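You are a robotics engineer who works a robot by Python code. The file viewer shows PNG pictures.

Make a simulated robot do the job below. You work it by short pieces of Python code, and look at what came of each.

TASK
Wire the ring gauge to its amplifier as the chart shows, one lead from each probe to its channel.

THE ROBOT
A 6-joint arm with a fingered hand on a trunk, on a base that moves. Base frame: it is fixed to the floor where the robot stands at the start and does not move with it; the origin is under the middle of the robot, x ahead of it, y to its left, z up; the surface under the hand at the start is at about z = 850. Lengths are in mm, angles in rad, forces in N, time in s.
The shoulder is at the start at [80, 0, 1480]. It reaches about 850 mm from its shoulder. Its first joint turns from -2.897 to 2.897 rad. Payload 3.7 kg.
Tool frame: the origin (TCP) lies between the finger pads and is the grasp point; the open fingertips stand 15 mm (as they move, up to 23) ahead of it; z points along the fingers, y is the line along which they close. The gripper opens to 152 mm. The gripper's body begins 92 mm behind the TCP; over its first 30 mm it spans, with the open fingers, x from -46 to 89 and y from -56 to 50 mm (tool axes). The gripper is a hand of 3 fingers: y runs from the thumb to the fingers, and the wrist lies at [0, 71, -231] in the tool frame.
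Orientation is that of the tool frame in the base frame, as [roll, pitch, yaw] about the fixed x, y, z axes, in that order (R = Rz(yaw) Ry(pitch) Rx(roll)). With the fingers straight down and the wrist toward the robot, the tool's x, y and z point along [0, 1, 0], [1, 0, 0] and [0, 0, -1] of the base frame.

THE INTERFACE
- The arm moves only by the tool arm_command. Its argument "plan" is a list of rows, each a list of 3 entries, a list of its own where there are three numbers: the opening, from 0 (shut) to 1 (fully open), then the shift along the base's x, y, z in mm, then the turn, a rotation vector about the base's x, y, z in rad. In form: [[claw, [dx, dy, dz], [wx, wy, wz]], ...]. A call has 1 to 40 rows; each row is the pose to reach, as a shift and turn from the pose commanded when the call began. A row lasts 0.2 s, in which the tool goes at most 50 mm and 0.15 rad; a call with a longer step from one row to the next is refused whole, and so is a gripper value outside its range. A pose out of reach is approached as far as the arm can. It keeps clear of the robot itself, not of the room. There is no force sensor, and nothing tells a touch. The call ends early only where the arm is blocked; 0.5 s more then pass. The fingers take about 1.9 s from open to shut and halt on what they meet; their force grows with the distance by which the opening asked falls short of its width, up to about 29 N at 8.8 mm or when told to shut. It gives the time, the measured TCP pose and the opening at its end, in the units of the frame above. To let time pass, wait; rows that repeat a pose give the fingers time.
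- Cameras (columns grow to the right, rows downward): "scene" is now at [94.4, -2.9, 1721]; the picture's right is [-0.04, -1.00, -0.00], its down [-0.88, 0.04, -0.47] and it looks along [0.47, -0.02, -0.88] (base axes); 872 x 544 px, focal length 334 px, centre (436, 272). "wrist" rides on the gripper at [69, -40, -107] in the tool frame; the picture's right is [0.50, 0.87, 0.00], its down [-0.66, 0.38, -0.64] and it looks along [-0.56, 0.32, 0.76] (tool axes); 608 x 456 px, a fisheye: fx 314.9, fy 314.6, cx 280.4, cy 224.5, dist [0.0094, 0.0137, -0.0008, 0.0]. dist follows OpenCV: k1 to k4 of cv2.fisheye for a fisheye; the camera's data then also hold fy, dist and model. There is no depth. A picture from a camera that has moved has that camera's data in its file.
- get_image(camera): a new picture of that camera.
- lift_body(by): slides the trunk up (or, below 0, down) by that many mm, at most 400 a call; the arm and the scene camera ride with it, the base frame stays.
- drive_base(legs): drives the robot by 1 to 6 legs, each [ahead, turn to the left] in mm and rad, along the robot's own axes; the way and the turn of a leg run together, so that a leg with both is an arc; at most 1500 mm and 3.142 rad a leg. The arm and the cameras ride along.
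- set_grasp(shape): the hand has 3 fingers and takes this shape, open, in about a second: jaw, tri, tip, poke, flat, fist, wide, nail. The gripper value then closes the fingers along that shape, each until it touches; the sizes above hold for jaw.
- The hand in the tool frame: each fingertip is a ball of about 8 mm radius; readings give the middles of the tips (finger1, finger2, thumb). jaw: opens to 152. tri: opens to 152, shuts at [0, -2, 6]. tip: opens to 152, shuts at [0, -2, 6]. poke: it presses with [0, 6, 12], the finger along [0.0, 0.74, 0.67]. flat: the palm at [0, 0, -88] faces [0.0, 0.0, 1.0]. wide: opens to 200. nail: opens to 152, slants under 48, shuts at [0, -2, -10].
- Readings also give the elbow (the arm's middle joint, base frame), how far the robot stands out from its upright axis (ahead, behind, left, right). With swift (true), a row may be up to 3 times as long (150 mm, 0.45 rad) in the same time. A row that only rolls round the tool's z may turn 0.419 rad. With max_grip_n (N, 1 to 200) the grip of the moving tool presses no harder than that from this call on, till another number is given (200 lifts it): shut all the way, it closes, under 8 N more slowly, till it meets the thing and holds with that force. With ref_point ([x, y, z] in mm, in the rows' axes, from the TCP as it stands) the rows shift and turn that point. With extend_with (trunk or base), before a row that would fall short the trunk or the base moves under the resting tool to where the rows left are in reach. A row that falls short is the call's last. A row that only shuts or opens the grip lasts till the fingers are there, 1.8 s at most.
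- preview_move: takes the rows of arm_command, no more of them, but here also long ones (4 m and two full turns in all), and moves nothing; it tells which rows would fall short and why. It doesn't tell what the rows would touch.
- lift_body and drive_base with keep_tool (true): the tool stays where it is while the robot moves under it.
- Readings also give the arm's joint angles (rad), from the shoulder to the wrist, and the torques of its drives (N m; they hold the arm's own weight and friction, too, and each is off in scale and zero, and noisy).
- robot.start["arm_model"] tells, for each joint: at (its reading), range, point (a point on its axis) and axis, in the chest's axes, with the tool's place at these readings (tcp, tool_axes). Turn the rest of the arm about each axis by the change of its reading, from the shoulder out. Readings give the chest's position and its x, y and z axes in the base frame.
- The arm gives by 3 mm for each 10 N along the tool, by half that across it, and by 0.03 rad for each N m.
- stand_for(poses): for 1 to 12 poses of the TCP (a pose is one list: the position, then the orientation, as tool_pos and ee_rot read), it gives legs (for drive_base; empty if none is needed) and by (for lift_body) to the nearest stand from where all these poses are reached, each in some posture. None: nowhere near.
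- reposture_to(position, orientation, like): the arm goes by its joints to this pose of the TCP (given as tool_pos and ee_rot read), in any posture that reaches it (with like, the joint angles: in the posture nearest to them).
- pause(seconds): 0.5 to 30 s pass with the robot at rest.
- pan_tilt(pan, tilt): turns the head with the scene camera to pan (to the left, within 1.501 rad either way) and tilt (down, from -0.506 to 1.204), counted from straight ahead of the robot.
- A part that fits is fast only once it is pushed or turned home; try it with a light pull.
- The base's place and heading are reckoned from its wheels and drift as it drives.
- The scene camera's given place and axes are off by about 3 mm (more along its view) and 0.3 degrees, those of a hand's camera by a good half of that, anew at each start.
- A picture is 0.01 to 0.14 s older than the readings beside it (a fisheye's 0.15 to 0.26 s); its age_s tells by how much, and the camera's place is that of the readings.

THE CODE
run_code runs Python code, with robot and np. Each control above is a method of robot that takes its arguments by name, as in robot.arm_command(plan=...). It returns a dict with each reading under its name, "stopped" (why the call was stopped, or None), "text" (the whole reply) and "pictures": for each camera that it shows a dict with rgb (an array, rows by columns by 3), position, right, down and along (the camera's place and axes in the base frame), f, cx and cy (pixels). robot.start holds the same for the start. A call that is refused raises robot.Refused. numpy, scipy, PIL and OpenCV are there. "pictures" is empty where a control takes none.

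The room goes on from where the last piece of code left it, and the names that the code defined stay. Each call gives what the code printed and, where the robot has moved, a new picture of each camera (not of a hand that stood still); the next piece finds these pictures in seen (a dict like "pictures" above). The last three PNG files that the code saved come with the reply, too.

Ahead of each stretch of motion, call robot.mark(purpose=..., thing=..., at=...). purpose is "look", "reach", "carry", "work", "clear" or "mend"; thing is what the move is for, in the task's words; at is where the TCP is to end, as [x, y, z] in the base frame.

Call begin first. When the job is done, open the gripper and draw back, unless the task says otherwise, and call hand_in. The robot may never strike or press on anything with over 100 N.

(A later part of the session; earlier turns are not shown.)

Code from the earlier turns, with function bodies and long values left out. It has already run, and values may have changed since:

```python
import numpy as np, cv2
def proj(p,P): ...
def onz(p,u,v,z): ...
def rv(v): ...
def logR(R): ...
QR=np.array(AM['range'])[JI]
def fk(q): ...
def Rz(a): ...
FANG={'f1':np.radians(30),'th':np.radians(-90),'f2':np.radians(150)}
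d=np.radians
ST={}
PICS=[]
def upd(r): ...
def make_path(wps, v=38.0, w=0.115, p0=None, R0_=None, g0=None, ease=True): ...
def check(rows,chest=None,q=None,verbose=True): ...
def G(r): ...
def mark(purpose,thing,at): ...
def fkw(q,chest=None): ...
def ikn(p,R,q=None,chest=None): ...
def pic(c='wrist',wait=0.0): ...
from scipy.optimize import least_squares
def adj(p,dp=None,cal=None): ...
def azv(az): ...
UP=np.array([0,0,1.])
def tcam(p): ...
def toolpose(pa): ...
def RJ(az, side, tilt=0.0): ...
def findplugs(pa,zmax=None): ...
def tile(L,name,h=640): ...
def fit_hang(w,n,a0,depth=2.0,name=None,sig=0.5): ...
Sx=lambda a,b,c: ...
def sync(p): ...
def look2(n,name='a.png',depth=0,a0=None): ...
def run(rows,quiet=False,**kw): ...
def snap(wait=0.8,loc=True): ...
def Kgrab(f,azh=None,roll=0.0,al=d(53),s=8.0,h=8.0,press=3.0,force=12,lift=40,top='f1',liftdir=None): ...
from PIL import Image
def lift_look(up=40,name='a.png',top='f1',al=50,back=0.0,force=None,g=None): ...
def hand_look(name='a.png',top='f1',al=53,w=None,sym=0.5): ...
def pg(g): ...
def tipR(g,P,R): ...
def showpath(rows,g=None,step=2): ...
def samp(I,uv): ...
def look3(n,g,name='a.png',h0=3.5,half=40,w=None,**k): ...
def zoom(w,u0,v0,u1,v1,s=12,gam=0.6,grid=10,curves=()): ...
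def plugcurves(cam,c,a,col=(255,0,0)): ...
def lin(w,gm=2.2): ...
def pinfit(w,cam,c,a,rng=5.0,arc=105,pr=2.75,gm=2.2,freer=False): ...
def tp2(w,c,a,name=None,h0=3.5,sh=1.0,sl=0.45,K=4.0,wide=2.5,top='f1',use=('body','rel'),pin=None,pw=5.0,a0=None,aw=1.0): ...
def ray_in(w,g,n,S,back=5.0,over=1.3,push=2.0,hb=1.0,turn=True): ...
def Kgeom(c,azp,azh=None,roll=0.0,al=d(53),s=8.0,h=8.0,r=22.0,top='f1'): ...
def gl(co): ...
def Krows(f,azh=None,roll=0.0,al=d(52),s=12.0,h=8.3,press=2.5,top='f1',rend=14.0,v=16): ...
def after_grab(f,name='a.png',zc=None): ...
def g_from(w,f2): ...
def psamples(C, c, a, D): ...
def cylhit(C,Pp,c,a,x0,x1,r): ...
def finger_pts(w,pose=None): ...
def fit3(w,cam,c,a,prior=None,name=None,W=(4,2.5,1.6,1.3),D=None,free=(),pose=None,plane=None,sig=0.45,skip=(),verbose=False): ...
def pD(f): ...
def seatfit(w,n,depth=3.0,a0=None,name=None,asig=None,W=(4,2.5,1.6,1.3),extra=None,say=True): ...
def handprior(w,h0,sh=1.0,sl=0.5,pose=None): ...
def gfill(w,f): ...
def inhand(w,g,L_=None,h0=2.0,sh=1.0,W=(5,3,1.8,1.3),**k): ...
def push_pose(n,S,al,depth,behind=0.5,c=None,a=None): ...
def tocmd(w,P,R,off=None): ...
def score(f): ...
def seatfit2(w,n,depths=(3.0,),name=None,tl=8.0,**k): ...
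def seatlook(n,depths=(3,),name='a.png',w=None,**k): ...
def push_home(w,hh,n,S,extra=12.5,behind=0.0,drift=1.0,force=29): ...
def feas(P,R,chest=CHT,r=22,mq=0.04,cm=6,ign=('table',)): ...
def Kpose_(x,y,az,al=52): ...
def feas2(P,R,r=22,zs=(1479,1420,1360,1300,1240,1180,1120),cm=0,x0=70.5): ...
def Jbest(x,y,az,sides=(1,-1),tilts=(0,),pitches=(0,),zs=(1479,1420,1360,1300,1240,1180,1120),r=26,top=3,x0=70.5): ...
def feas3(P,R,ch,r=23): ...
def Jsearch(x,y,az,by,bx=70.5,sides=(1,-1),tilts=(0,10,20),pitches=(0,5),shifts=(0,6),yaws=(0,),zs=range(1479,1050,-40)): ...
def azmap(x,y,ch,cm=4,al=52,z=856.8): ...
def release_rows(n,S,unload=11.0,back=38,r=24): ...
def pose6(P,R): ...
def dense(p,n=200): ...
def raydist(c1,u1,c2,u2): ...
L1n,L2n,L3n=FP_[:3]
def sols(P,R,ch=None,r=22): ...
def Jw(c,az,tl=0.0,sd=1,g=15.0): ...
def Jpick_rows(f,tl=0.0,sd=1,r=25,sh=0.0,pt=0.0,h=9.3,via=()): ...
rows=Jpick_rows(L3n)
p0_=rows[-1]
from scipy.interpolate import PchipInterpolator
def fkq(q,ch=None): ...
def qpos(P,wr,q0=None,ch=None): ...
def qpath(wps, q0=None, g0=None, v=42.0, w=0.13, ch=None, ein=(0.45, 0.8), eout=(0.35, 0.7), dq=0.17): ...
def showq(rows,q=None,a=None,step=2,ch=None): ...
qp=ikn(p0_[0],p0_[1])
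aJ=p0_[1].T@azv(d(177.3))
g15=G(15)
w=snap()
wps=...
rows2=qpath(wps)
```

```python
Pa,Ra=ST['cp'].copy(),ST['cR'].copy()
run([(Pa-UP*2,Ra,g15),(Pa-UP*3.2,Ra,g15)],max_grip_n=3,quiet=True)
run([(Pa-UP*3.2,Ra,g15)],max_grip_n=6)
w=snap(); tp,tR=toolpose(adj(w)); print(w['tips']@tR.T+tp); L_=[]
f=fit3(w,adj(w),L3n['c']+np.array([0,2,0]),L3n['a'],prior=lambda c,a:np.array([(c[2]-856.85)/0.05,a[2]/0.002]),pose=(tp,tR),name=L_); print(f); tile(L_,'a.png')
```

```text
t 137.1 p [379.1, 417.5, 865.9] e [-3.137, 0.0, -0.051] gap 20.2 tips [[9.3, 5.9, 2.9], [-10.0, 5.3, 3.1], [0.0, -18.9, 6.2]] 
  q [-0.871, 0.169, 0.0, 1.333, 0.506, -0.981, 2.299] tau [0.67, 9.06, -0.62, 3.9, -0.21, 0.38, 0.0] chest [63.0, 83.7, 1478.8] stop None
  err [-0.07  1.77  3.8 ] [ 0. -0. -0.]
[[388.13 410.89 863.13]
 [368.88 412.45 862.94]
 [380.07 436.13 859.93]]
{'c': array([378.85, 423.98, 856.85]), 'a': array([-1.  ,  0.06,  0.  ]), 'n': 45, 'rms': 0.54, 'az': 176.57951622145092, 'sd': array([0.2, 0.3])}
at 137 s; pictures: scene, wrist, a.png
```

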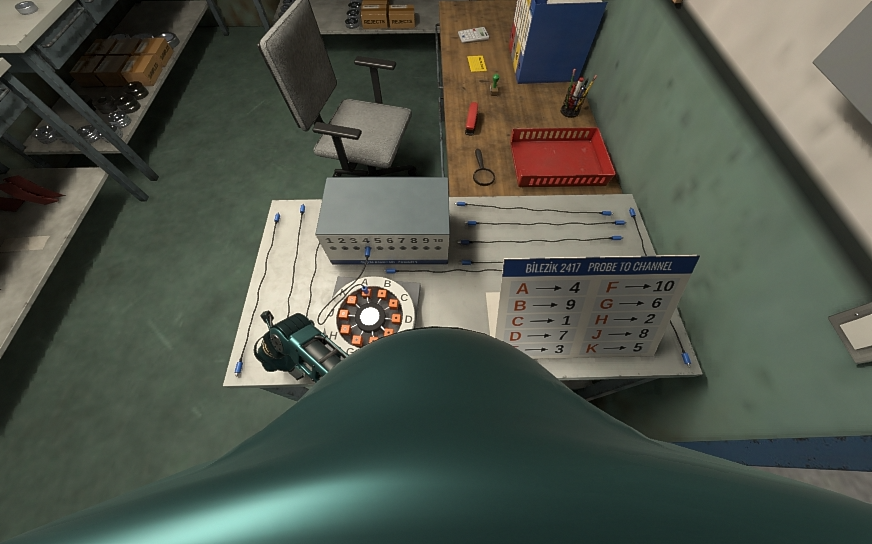

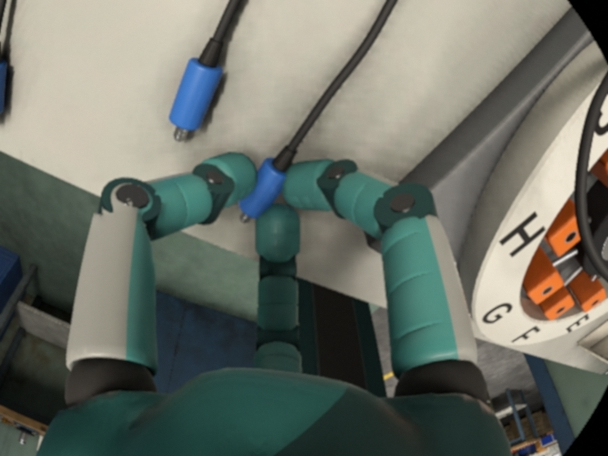

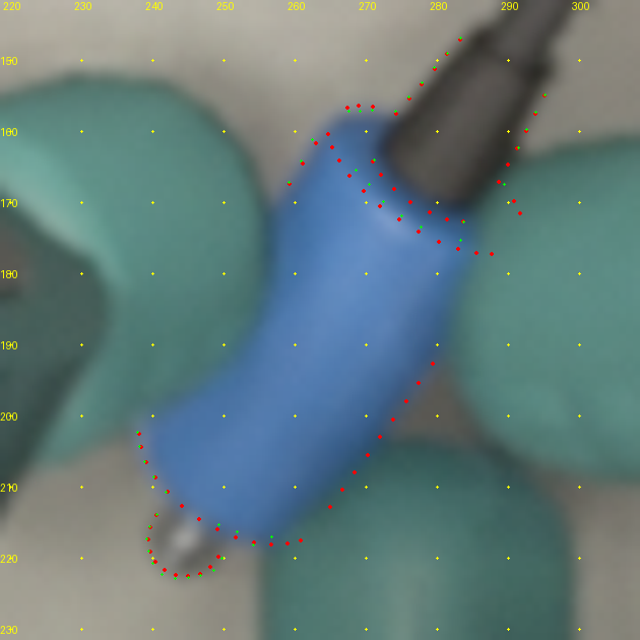

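```python
def Jgeom(c,az,tl=5.0,sd=1,pt=0.0,sh=0.0,h=8.3,y0=-4.0,r=18.0):
    az=d(az); R=rv(-np.cross(UP,azv(az))*d(pt))@RJ(az,sd,d(tl)); P=np.array(c,float)-azv(az)*sh-R@np.array([0,y0,6.0])
    tips=[R@np.array([r*np.cos(a),r*np.sin(a),6.0]) for a in FANG.values()]; P[2]=c[2]-6.85+h-min(t[2] for t in tips); return P,R
def Jclose(P,R,press=2.5): return [(P,R,G(21)),(P-UP*press*0.5,R,G(18)),(P-UP*press,R,G(15))]
def Jreport(f,name='a.png'):
    w=snap(); tp,tR=toolpose(adj(w)); Tt=w['tips']@tR.T+tp; L_=[]; a=azv(d(f['az'])); l=np.cross(UP,a); m=0.5*(Tt[:2].mean(0)+Tt[2]); c0=f['c']+l*((m-f['c'])@l)
    f2=fit3(w,adj(w),c0,a,prior=lambda c,a:np.array([(c[2]-856.85)/1.0,a[2]/0.02]),pose=(tp,tR),name=L_); print('cmd-tool',ST['cp']-tp,f2)
    print('fingers',((Tt-f2['c'])@np.stack([f2['a'],np.cross(UP,f2['a']),UP],1)).ravel())
    if L_: tile(L_,name)
    return w,f2
off=np.array([0.3,-1.9,-1.0])
P,R=Jgeom(f['c'],f['az']); P=P+off; print(P,ST['cp'])
mark('mend','near plug of the second lead',P)
run([(ST['cp']+UP*3.5,ST['cR'],G(20)),(P+UP*2.5,R,G(24)),(P+UP*1.0,R,G(24))],quiet=True)
print(ST['r']['fingertips'])
run(Jclose(P,R),max_grip_n=6)
w,f2=Jreport(f)
```

```text
[378.88 417.58 864.06] [379.17 415.73 862.1 ]
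[[20.6, 11.7, 6.4], [-20.1, 12.1, 5.7], [0.2, -25.2, 5.5]]
t 139.2 p [376.5, 418.2, 863.3] e [-3.051, -0.001, -0.06] gap 28.4 tips [[13.2, 7.2, 3.2], [-14.6, 8.6, 3.5], [-0.1, -19.0, 4.2]] 
  q [-0.843, 0.124, 0.0, 1.358, 0.604, -0.92, 2.217] tau [0.58, 9.25, -0.63, 4.27, 0.1, 0.48, 0.02] chest [63.0, 83.5, 1478.9] stop None
  err [-2.38  0.62  1.74] [ 0. -0. -0.]
cmd-tool [ 1.28 -0.18 -2.05] {'c': array([378.56, 424.01, 856.93]), 'a': array([-1.  ,  0.04,  0.02]), 'n': 47, 'rms': 0.44, 'az': 177.49570311961307, 'sd': array([1. , 0.7])}
fingers [-12.37  13.37   2.87  15.43  14.33   2.42   0.57 -13.     4.19]
at 139 s; pictures: scene, wrist, a.png
```

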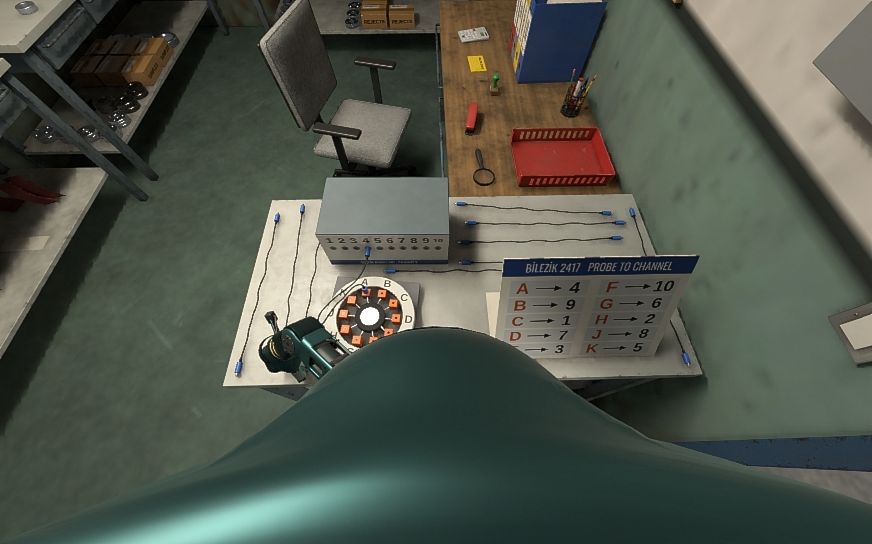

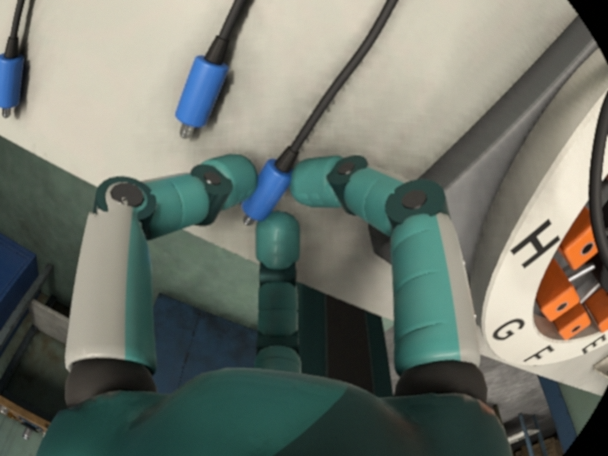

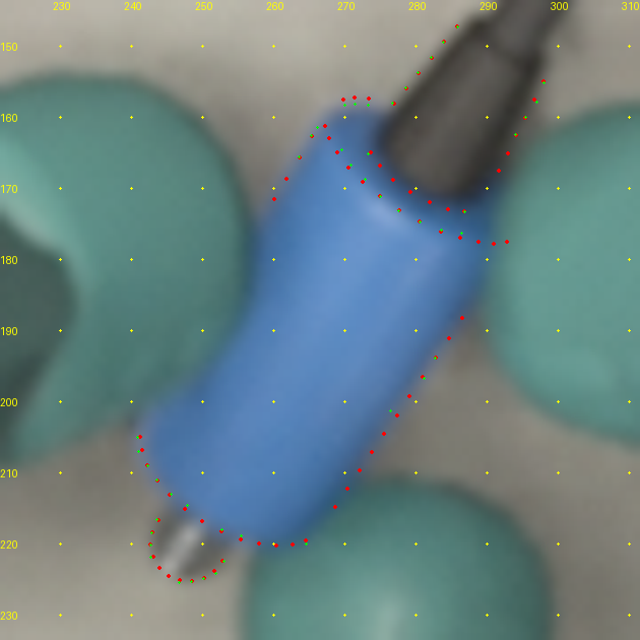

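```python
Pa,Ra=ST['cp'].copy(),ST['cR'].copy(); tp,tR=toolpose(adj(w)); cJ=tR.T@(f2['c']-tp); aJ=tR.T@f2['a']; print(cJ,aJ)
mark('carry','near plug of the second lead, to the lane',[447,20,868])
run([(Pa+UP*3,Ra,G(14)),(Pa+UP*10+np.array([-2,0,0]),Ra,G(14)),(Pa+UP*24+np.array([-10,0,0]),Ra,G(14))],max_grip_n=7)
def Jhand(cJ,aJ,name='a.png'):
    w=snap(); L_=[]; Tt=w['tips']; m=0.5*(Tt[:2].mean(0)+Tt[2]); c0=np.array([cJ[0],m[1],cJ[2]])
    f=fit3(w,tcam(w),c0,aJ,prior=lambda c,a:np.array([(c[1]-m[1])/0.6]),name=L_); u=-UP+f['a']*f['a'][2]; u/=np.linalg.norm(u); print(f)
    print('fingers',((Tt-f['c'])@np.stack([f['a'],np.cross(u,f['a']),u],1)).ravel())
    if L_: tile(L_,name)
    return w,f
w,fj=Jhand(cJ,aJ)
```

```text
[ 0.59 -5.68  7.22] [-1.    0.01 -0.02]
t 140.3 p [368.4, 419.4, 885.4] e [-3.053, -0.002, -0.059] gap 22.1 tips [[11.0, 6.8, 3.9], [-12.7, 6.8, 3.8], [0.0, -18.0, 5.0]] 
  q [-0.867, 0.091, 0.0, 1.487, 0.553, -0.986, 2.304] tau [0.42, 10.81, -0.63, 5.74, 0.29, 0.7, 0.05] chest [63.6, 83.5, 1478.1] stop None
  err [-0.48  1.82 -0.16] [ 0. -0.  0.]
{'c': array([-0.43, -5.38, 10.71]), 'a': array([-1.  ,  0.02, -0.07]), 'n': 51, 'rms': 0.33, 'az': 179.07276924168383, 'sd': array([1.4, 1.2])}
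fingers [-10.7   12.36   7.62  12.94  11.98   5.97  -0.21 -12.61   5.74]
at 140 s; pictures: scene, wrist, a.png
```

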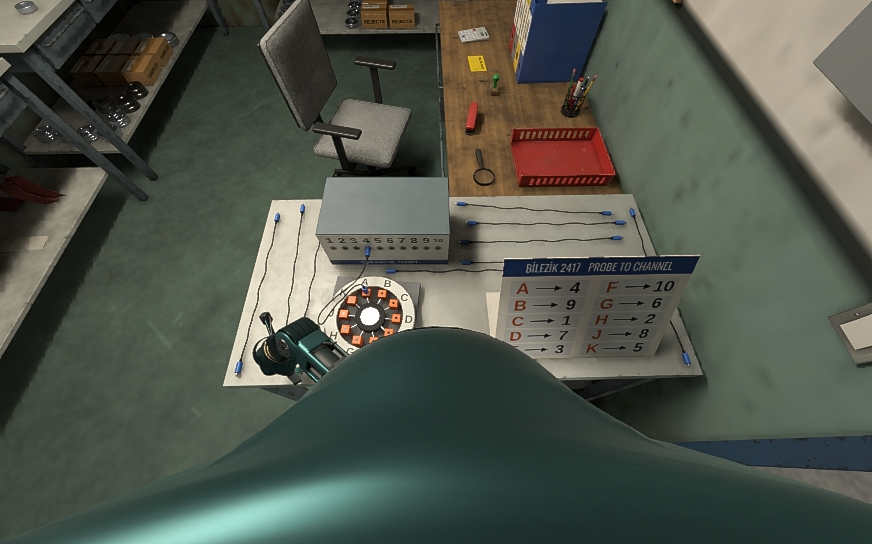

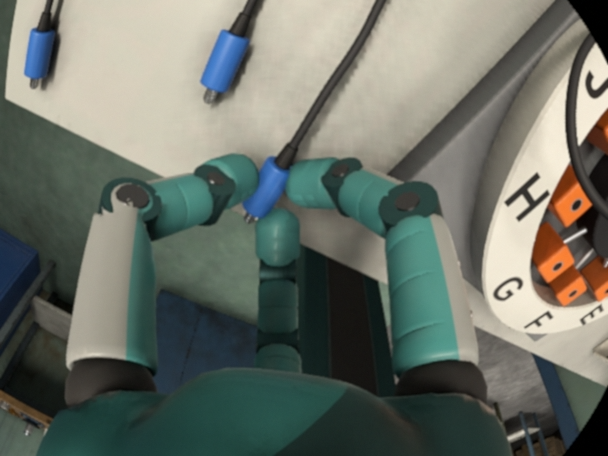

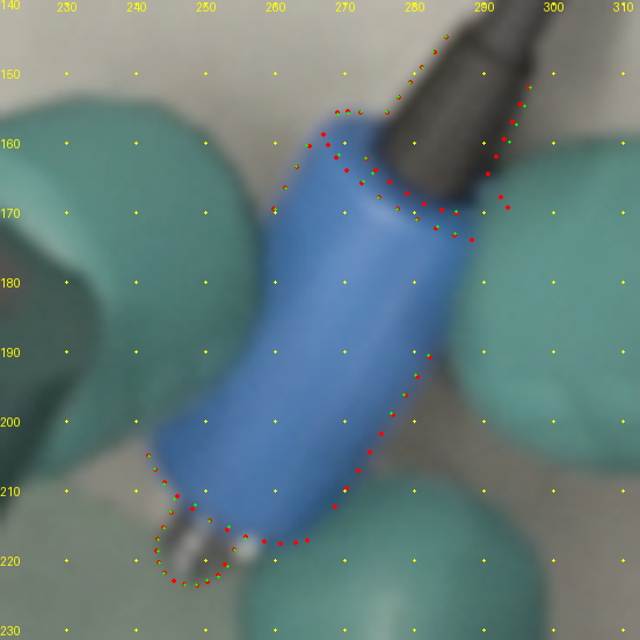

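```python
w1=w; upd(robot.pause(seconds=3))
w,fj2=Jhand(fj['c'],fj['a'])
print(w1['tips'].ravel(),w['tips'].ravel())
for f_ in (fj,fj2): print(proj(tcam(w),[f_['c']+f_['a']*19.8,f_['c']-f_['a']*12.8]).ravel())
p_=PICS[-3]; pa=adj(p_); print(fit3(p_,pa,f2['c'],f2['a'],pose=toolpose(pa)))
```

```text
{'c': array([ 0.07, -5.34, 10.76]), 'a': array([-1.  ,  0.01, -0.09]), 'n': 53, 'rms': 0.35, 'az': 179.32490985214574, 'sd': array([1.3, 1.2])}
fingers [-11.38  12.89   7.87  13.52  11.99   5.71   0.47 -12.66   5.75]
[ 11.    6.8   3.9 -12.7   6.8   3.8   0.  -18.    5. ] [ 12.3   7.4   4.  -12.7   6.8   3.8   0.  -18.    5. ]
[248.18 218.4  280.61 164.65]
[248.51 218.05 281.34 163.56]
{'c': array([377.36, 423.75, 855.18]), 'a': array([-1.  ,  0.05,  0.05]), 'n': 52, 'rms': 0.43, 'az': 177.21470828329547, 'sd': array([1.7, 1.2])}
at 143 s; pictures: scene, wrist, a.png
```

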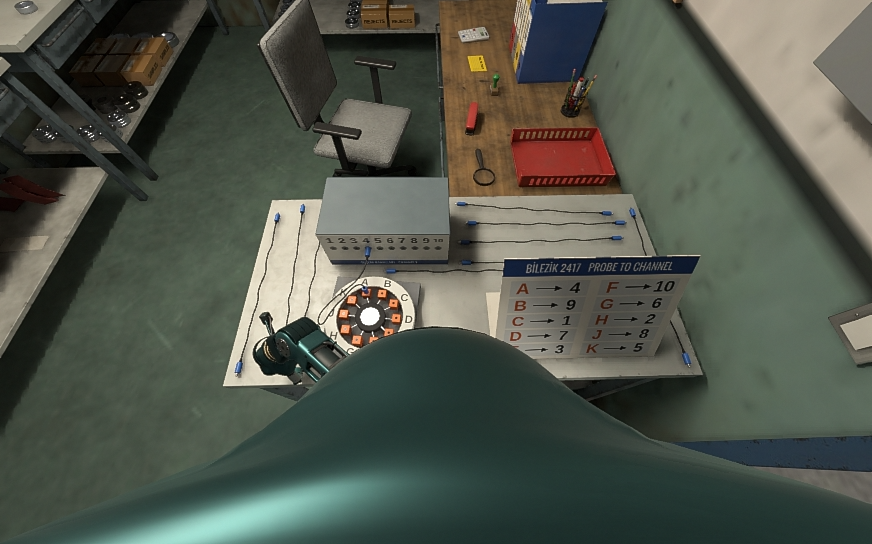

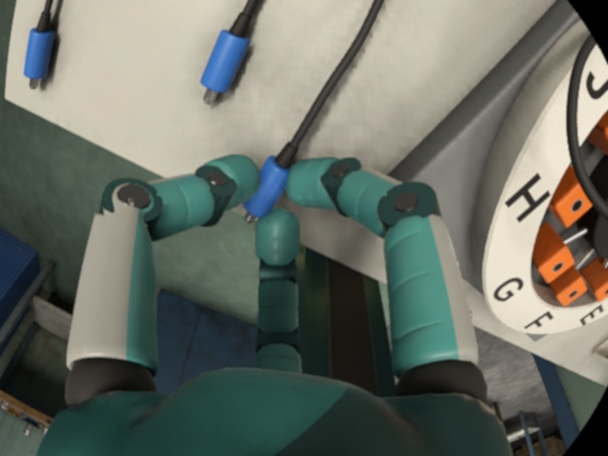

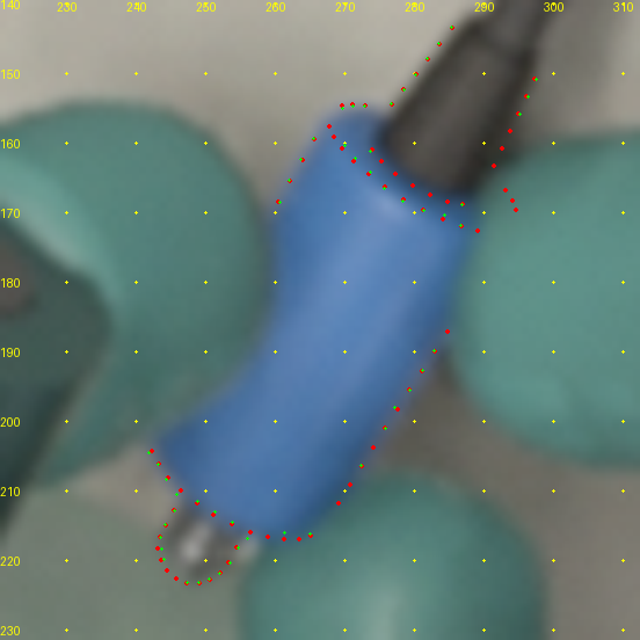

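```python
Pa,Ra=ST['cp'].copy(),ST['cR'].copy()
mark('mend','near plug of the second lead',[379,418,915])
Pd=Pa+np.array([10,0,-20.0]); Ru=RJ(d(177.5),1,0)
run([(Pa+np.array([5,0,-11.]),Ra,G(14)),(Pd,Ra,G(14)),(Pd,Ra,G(19)),(Pd+UP*3,Ra,G(25)),(Pd+UP*25+np.array([-3,5,0]),Ru,G(30)),(Pd+UP*58+np.array([-8,8,0]),Ru,G(40))],quiet=True)
r=upd(robot.set_grasp(shape='nail')); ST['cg']=1.0; print(r['text'])
Pa=ST['cp'].copy()
run([(Pa,Ru,0.75),(Pa,Ru,0.5),(Pa+np.array([3,-2,-6]),Ru,G(32)),(Pa+np.array([6,-5,-20]),Ru,G(27)),(Pa+np.array([8,-6,-30]),Ru,G(25))])
w=snap(); Image.fromarray(w['rgb']).resize((1216,912),Image.LANCZOS).save('a.png'); print(ST['r']['text'])
```

```text
clock: 145.9
tool_pos: [368.7, 425.7, 923.8]
ee_rot: [-3.14, -0.002, -0.043]
finger_gap: 142.6
shape: nail
fingertips: [[72.5, 41.3, 5.8], [-72.5, 40.4, 5.9], [0.2, -82.9, 6.9]]
joint angles: [-0.909, 0.152, 0.0, 1.581, 0.429, -1.175, 2.447]
joint torques: [0.61, 11.1, -0.73, 6.07, 0.17, 0.61, 0.06]
elbow: [199.0, 148.9, 1147.3]
trunk travel left (down, up): [-839.0, 1.0]
robot x, y, heading: [65.1, 84.0, -0.025]
stands out: [393.0, 268.0, 442.0, 304.0]
chest position: [64.0, 83.8, 1478.1]
chest axes: [[0.9997, -0.0236, -0.0001], [0.0236, 0.9997, -0.0002], [0.0001, 0.0002, 1.0]]
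head pan, tilt: [-0.042, 1.079]
t 149.3 p [378.2, 419.3, 892.8] e [-3.14, -0.002, -0.045] gap 37.3 tips [[22.2, 12.8, -9.9], [-23.6, 13.5, -10.5], [-0.2, -29.8, -6.8]] 
  q [-0.878, 0.157, 0.0, 1.459, 0.471, -1.082, 2.36] tau [0.37, 10.79, -0.75, 6.22, 0.17, 0.59, 0.04] chest [64.0, 83.7, 1478.1] stop None
  err [-0.68 -0.28 -0.76] [ 0. -0. -0.]
clock: 149.3
tool_pos: [378.2, 419.3, 892.8]
ee_rot: [-3.14, -0.002, -0.045]
finger_gap: 37.3
shape: nail
fingertips: [[22.2, 12.8, -9.9], [-23.6, 13.5, -10.5], [-0.2, -29.8, -6.8]]
joint angles: [-0.878, 0.157, 0.0, 1.459, 0.471, -1.082, 2.36]
joint torques: [0.37, 10.79, -0.75, 6.22, 0.17, 0.59, 0.04]
elbow: [203.1, 151.2, 1148.2]
joints allow a turn about the tool's z of: [0.349, -5.585]
trunk travel left (down, up): [-839.0, 1.0]
robot x, y, heading: [65.1, 84.0, -0.024]
stands out: [402.0, 268.0, 422.0, 304.0]
chest position: [64.0, 83.7, 1478.1]
chest axes: [[0.9997, -0.0236, -0.0001], [0.0236, 0.9997, -0.0001], [0.0001, 0.0001, 1.0]]
head pan, tilt: [-0.042, 1.079]
at 149 s; pictures: scene, wrist, a.png
```

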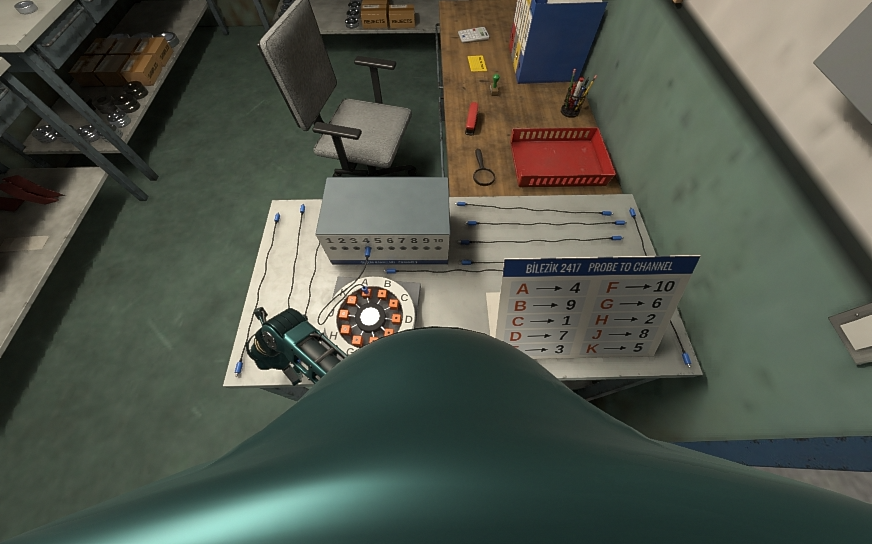

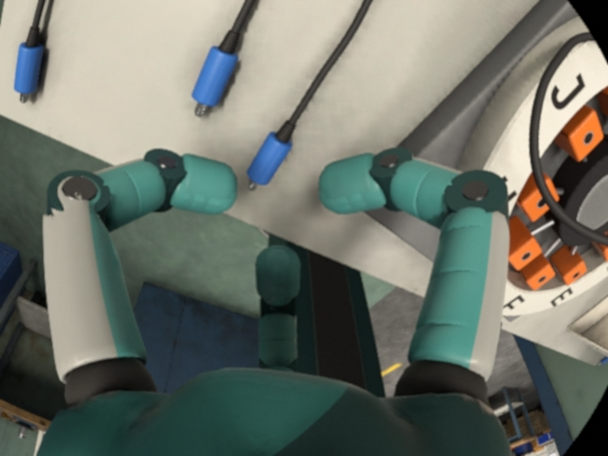

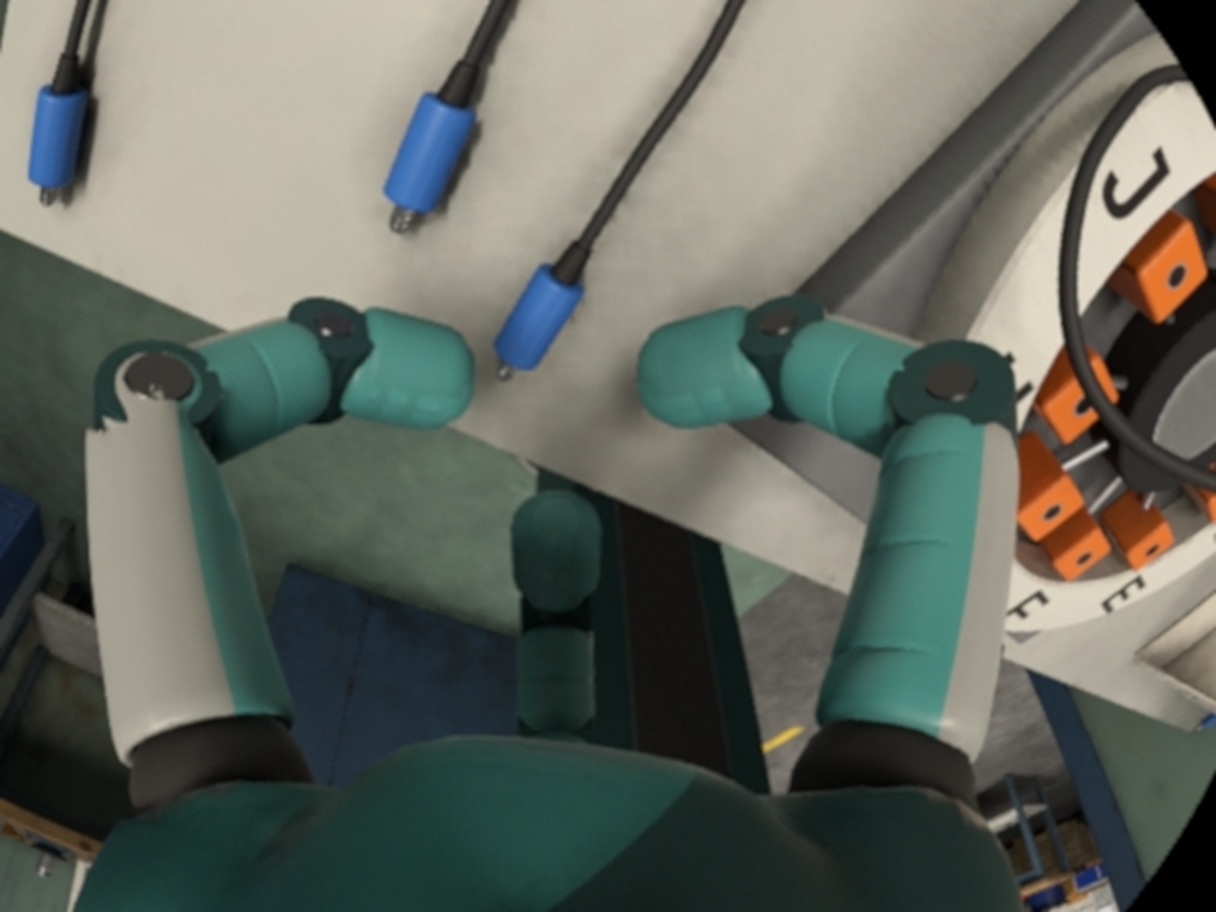

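```python
def tfit(w,c,az,name=None,z=856.85,W=(5,3,1.8,1.3)):
    pa=adj(w); return fit3(w,pa,[c[0],c[1],z],azv(d(az)),prior=lambda c,a:np.array([(c[2]-z)/0.05,a[2]/0.002]),pose=toolpose(pa),name=name,W=W)
pa=adj(w); f=tfit(w,onz(pa,270,158,856.85),177); print(f); f_=tfit(w,L2n['c'],180); print(f_)
sync(w)
R=RJ(d(f['az']+11),1,d(3)); P=f['c']-R@np.array([0,-5.0,-10.0]); P[2]=850+9.0-10.0+0.5; print(P)
mark('reach','near plug of the second lead',P)
rows=make_path([(P+UP*22,R,G(23)),(P+UP*4,R,G(22))],v=16)+[(P,R,G(22)),(P-UP*1.5,R,G(22))]
check(rows); run(rows)
w=snap(); tp,tR=toolpose(adj(w)); print(ST['cp']-tp,w['tips']@tR.T+tp); zoom(w,170,110,390,300,s=5,gam=0.8).save('a.png')
```

```text
{'c': array([379.19, 423.86, 856.85]), 'a': array([-1.  ,  0.03,  0.  ]), 'n': 76, 'rms': 0.4, 'az': 178.02784441779906, 'sd': array([0.1, 0.4])}
{'c': array([407.51, 466.62, 856.85]), 'a': array([-1.,  0.,  0.]), 'n': 75, 'rms': 0.48, 'az': 179.8353936029943, 'sd': array([0.1, 0.3])}
[379.89 419.45 849.5 ]
rows 6 q end [-0.82  0.21  1.2   0.69 -1.02  1.96] min q5 -1.10 min q3 1.20 {'amp': (221, 34, 0), 'chart': (303, 6, 1), 'gauge': (32, 19, 4), 'wall': (639, 0, 0), 'table': (25, 19, 5), 'ring': (50, 19, 2), 'plugs': (174, 19, 0)}
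t 150.8 p [379.9, 420.2, 849.0] e [-3.086, 0.001, 0.16] gap 27.1 tips [[18.5, 10.6, -10.4], [-18.1, 11.4, -9.6], [0.0, -23.5, -10.2]] 
  q [-0.826, 0.209, 0.0, 1.199, 0.695, -1.023, 1.958] tau [1.18, 11.66, -0.65, 5.52, 0.25, 0.45, 0.03] chest [63.9, 83.6, 1478.2] stop None
  err [0.01 0.75 1.  ] [0. 0. 0.]
[ 0.06 -3.28 -2.29] [[399.85 414.66 860.14]
 [363.83 408.17 859.33]
 [376.23 445.41 861.65]]
at 151 s; pictures: scene, wrist, a.png
```

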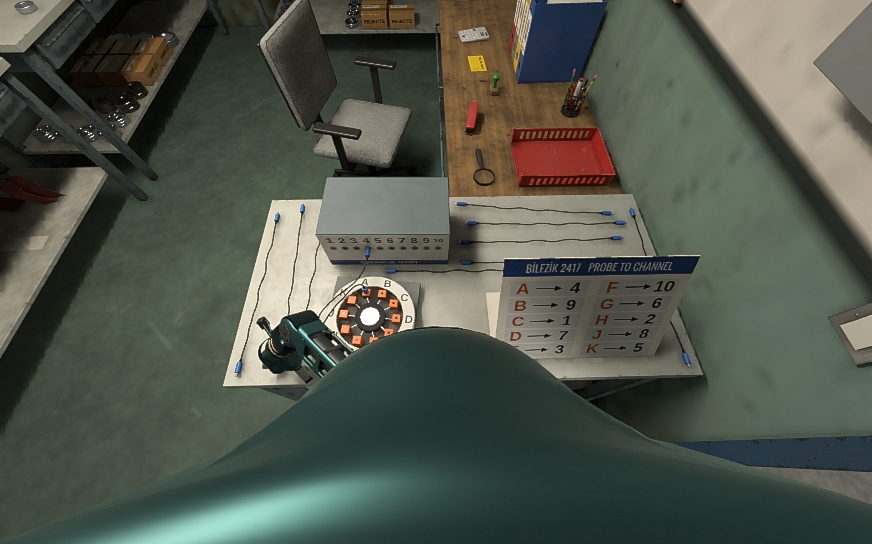

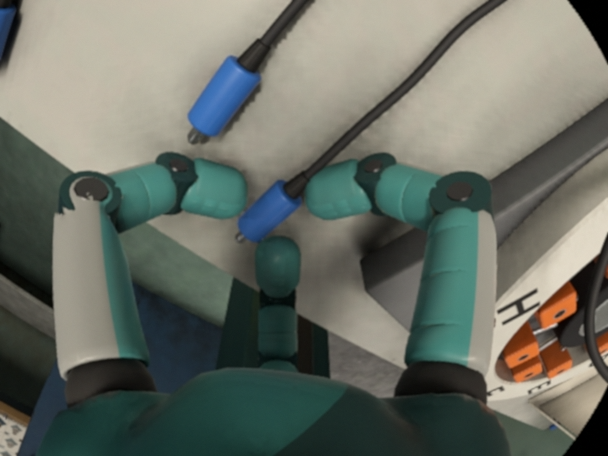

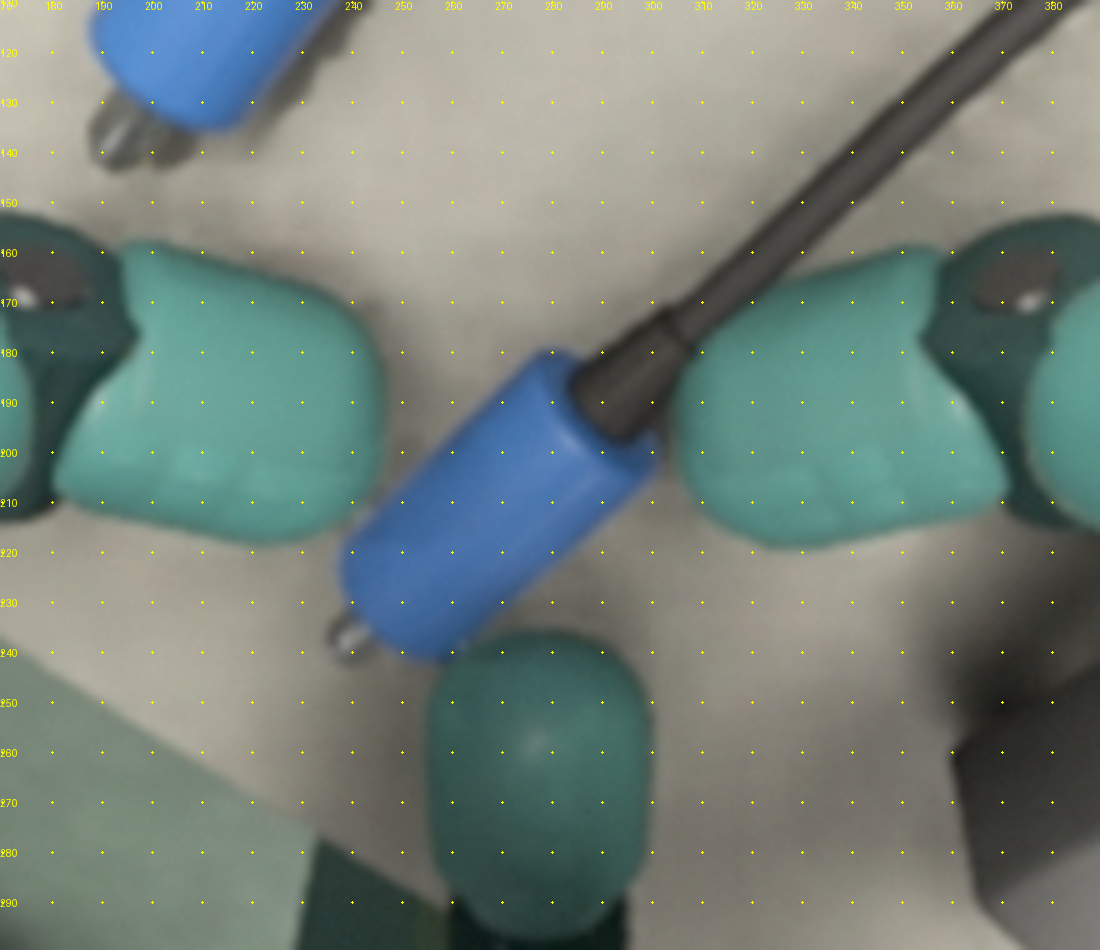

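```python
Pa,Ra=ST['cp']+np.array([0,-2.0,-1.8]),ST['cR'].copy()
run([(Pa,Ra,G(22)),(Pa,Ra,0.0)],max_grip_n=5)
w=snap(); tp,tR=toolpose(adj(w)); print(ST['cp']-tp,w['tips']@tR.T+tp); L_=[zoom(w,190,130,370,300,s=4,gam=0.8)]
mark('carry','near plug of the second lead, to the lane',[447,20,852])
run([(Pa+UP*8,Ra,0.0),(Pa+UP*16,Ra,0.0),(Pa+UP*24+np.array([-4,0,0]),Ra,0.0)])
w=snap(); L_.append(zoom(w,190,130,370,300,s=4,gam=0.8)); tile(L_,'b.png')
w,fj=Jhand(np.array([0,-4,-8.]),np.array([-1,0,0.]))
```

```text
t 151.8 p [379.7, 420.9, 848.8] e [-3.086, -0.001, 0.16] gap 19.2 tips [[15.1, 9.2, -10.6], [-13.9, 8.5, -11.3], [0.2, -17.7, -9.8]] 
  q [-0.822, 0.208, 0.0, 1.197, 0.696, -1.019, 1.953] tau [0.32, 10.83, -0.77, 4.49, 0.41, 0.32, 0.09] chest [63.6, 83.4, 1478.1] stop None
  err [-0.19  3.45  2.6 ] [ 0. -0.  0.]
[-0.41 -2.86 -1.89] [[396.74 413.06 858.19]
 [368.   409.16 858.94]
 [377.8  437.29 858.81]]
t 153.1 p [376.0, 419.8, 871.0] e [-3.089, -0.002, 0.159] gap 18.0 tips [[15.6, 7.9, -10.5], [-12.4, 7.2, -10.7], [0.2, -17.7, -9.8]] 
  q [-0.831, 0.18, 0.0, 1.326, 0.658, -1.094, 2.032] tau [0.47, 12.01, -0.73, 5.58, 0.43, 0.41, 0.05] chest [63.7, 83.6, 1478.1] stop None
  err [0.11 2.35 0.8 ] [ 0. -0.  0.]
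{'c': array([-1.39, -4.47, -9.16]), 'a': array([-0.99, -0.11, -0.04]), 'n': 40, 'rms': 0.57, 'az': -173.7843946630557, 'sd': array([1.4, 1.1])}
fingers [-18.17  10.45   2.01   9.73  12.79   1.18  -0.13 -13.33   0.64]
at 153 s; pictures: scene, wrist, b.png, a.png
```

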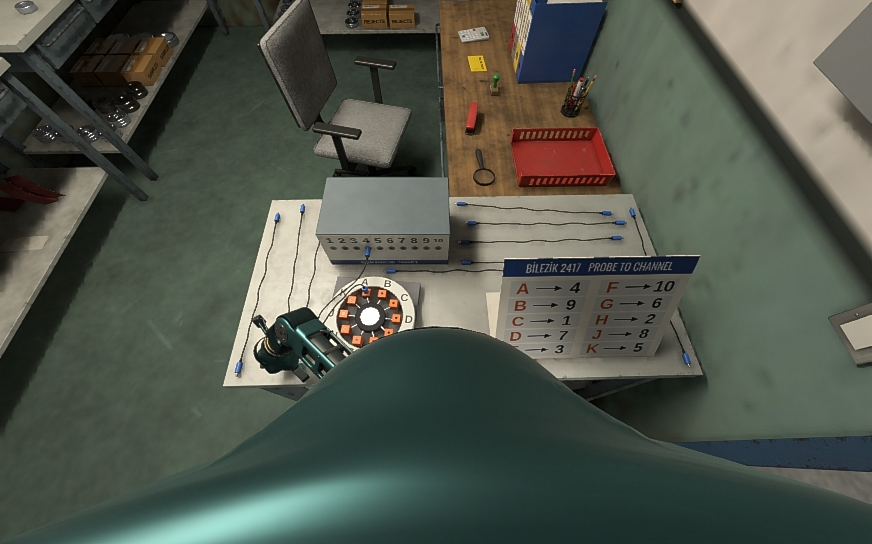

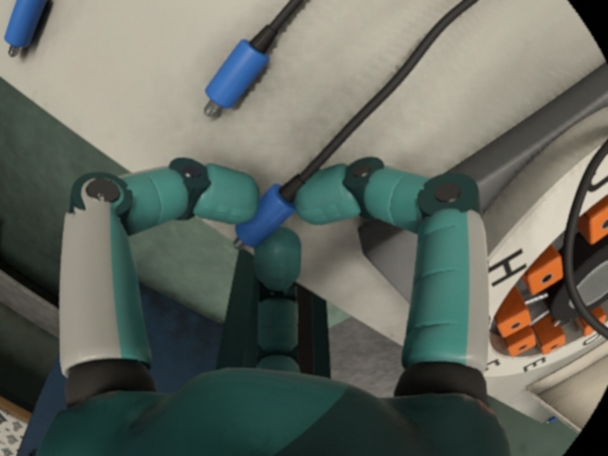

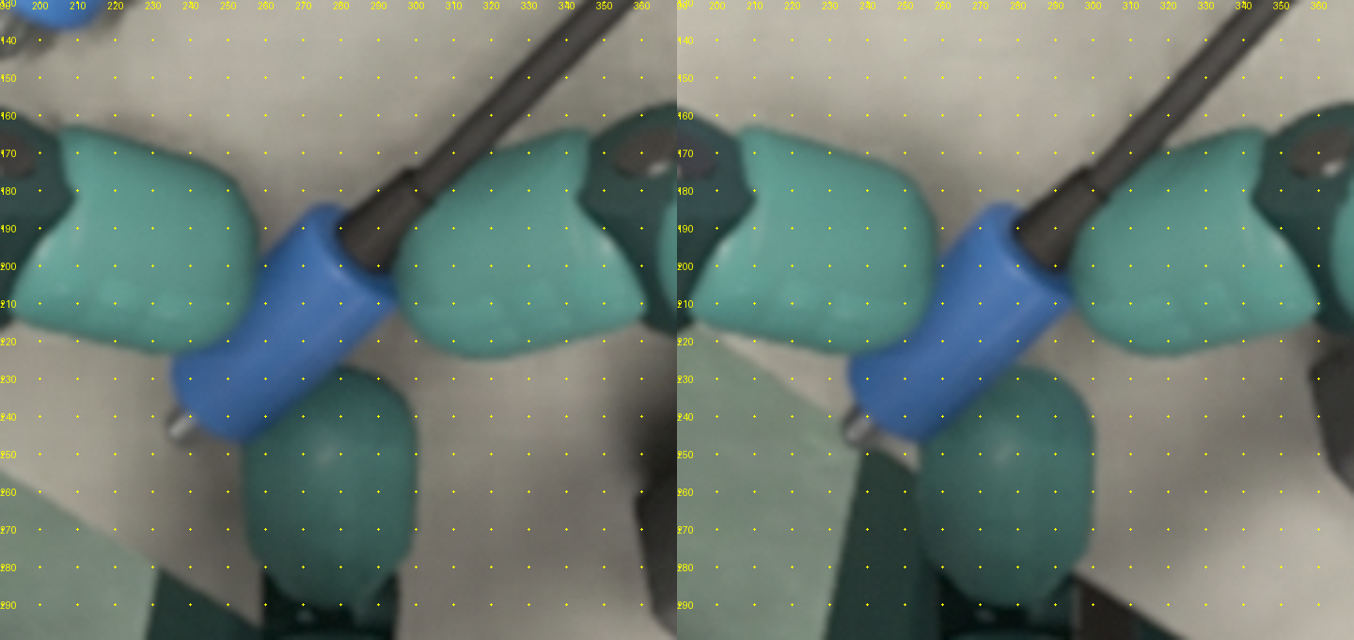

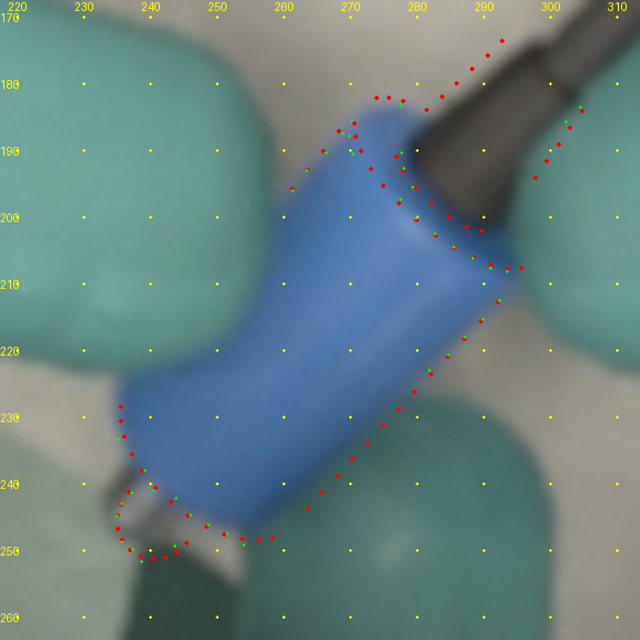

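```python
def Nw(c,az,fj,tl=0.0,sd=1,g=0.0):
    dz=np.arctan2(-fj['a'][1]*-sd,-fj['a'][0]*sd)   # yaw of the plug in the hand
    R=RJ(d(az),sd,d(tl)); a=R@fj['a']; R=Rz(d(az)-np.arctan2(a[1],a[0]))@R
    return (np.asarray(c,float)-R@fj['c'],R,g)
sync(w)
wps=[(qpos((250,435,940),[0.35,-1.15,2.25]),0.),(qpos((105,445,1000),[0.15,-1.2,2.35]),0.),(qpos((260,390,1060),[0.1,-1.5,1.5]),0.),(qpos((400,240,1060),[-0.1,-1.7,0.4]),0.),(qpos((415,90,950),[-0.35,-1.85,-0.6]),0.),Nw((436,30,878),321,fj,-7),Nw((452,15,858.5),322,fj,-2)]
rows2=qpath(wps); check(rows2); showq(rows2,None,fj['a'],step=3)
```

```text
rows 33 q end [ 0.    0.15  1.31 -0.58 -1.79 -1.08] min q5 -1.86 min q3 1.31 {'amp': (134, 29, 32), 'chart': (55, 32, 31), 'gauge': (44, 18, 0), 'wall': (554, 6, 17), 'table': (27, 24, 32), 'ring': (47, 18, 27), 'plugs': (157, 17, 22)}
0 [362. 423. 877.] [-0.88  0.15  1.4   0.61 -1.1   2.07] z [ 0.  0. -1.] az -175 el 0
3 [263. 432. 932.] [-1.23 -0.05  1.83  0.38 -1.14  2.23] z [ 0.2  0.1 -1. ] az -162 el -10
6 [149. 451. 977.] [-1.63 -0.09  2.01  0.21 -1.17  2.32] z [ 0.3  0.2 -0.9] az -145 el -18
9 [ 159.  429. 1030.] [-1.7  -0.17  2.25  0.13 -1.31  2.11] z [ 0.4  0.4 -0.8] az -130 el -30
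12 [ 240.  400. 1056.] [-1.51 -0.25  2.37  0.11 -1.47  1.63] z [ 0.6  0.4 -0.7] az -107 el -37
15 [ 320.  347. 1064.] [-1.24 -0.34  2.42  0.05 -1.58  1.12] z [ 0.7  0.4 -0.6] az -87 el -30
18 [ 382.  271. 1062.] [-0.91 -0.41  2.45 -0.05 -1.66  0.62] z [ 0.8  0.3 -0.5] az -78 el -14
21 [ 418.  199. 1045.] [-0.59 -0.41  2.42 -0.16 -1.75  0.11] z [ 0.8  0.3 -0.6] az -73 el 2
24 [422. 118. 981.] [-0.27 -0.34  2.25 -0.29 -1.83 -0.39] z [ 0.6  0.1 -0.8] az -64 el 14
27 [418.  69. 915.] [-0.08 -0.2   1.96 -0.41 -1.86 -0.85] z [ 0.4  0.1 -0.9] az -48 el 11
30 [439.  33. 866.] [ 0.01  0.08  1.48 -0.52 -1.86 -1.11] z [ 0.   0.1 -1. ] az -38 el 0
32 [453.  20. 849.] [ 0.    0.15  1.31 -0.58 -1.79 -1.08] z [ 0.  0. -1.] az -38 el 1
at 153 s; pictures: none, as the robot has not moved
```

```python
run(rows2)
def scene(name='b.png',box=(210,190,540,400),s=5):
    s_=pic('scene',wait=0.3); zoom(s_,*box,s=s,gam=0.9,grid=20).save(name); return s_
s_=scene(); print([np.round(v[0]) for v in findplugs(adj(s_))])
```

```text
!! clock: 157.9
tool_pos: [406.1, 224.9, 1056.9]
ee_rot: [2.114, 0.012, 1.921]
finger_gap: 16.9
shape: nail
fingertips: [[14.5, 7.4, -10.0], [-13.6, 8.2, -10.4], [-0.2, -17.6, -9.9]]
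joint angles: [-0.702, -0.424, 0.0, 2.449, -0.115, -1.717, 0.291]
joint torques: [0.2, 2.9, -0.67, 5.91, -0.4, 0.56, 0.11]
elbow: [60.9, 14.8, 1152.0]
out of reach, approached as far as the arm can: row 21 (row 21: the arm would meet the robot's body; short by 3.0 mm and 0.017 rad)
joints allow a turn about the tool's z of: [0.0, -3.142]
trunk travel left (down, up): [-839.0, 1.0]
robot x, y, heading: [65.1, 84.0, -0.024]
stands out: [361.0, 268.0, 304.0, 304.0]
chest position: [63.9, 83.5, 1478.1]
chest axes: [[0.9997, -0.0236, 0.0], [0.0236, 0.9997, 0.0], [0.0, 0.0, 1.0]]
head pan, tilt: [-0.042, 1.079]
[array([ 799., -601.,  857.]), array([ 763., -546.,  857.]), array([ 706., -517.,  857.]), array([707., 253., 857.]), array([ 611., -434.,  857.]), array([635., 182., 857.]), array([471., 262., 857.]), array([411., 465., 857.]), array([ 328., -578.,  857.]), array([381., 568., 857.])]
at 158 s; pictures: scene, wrist, b.png
```

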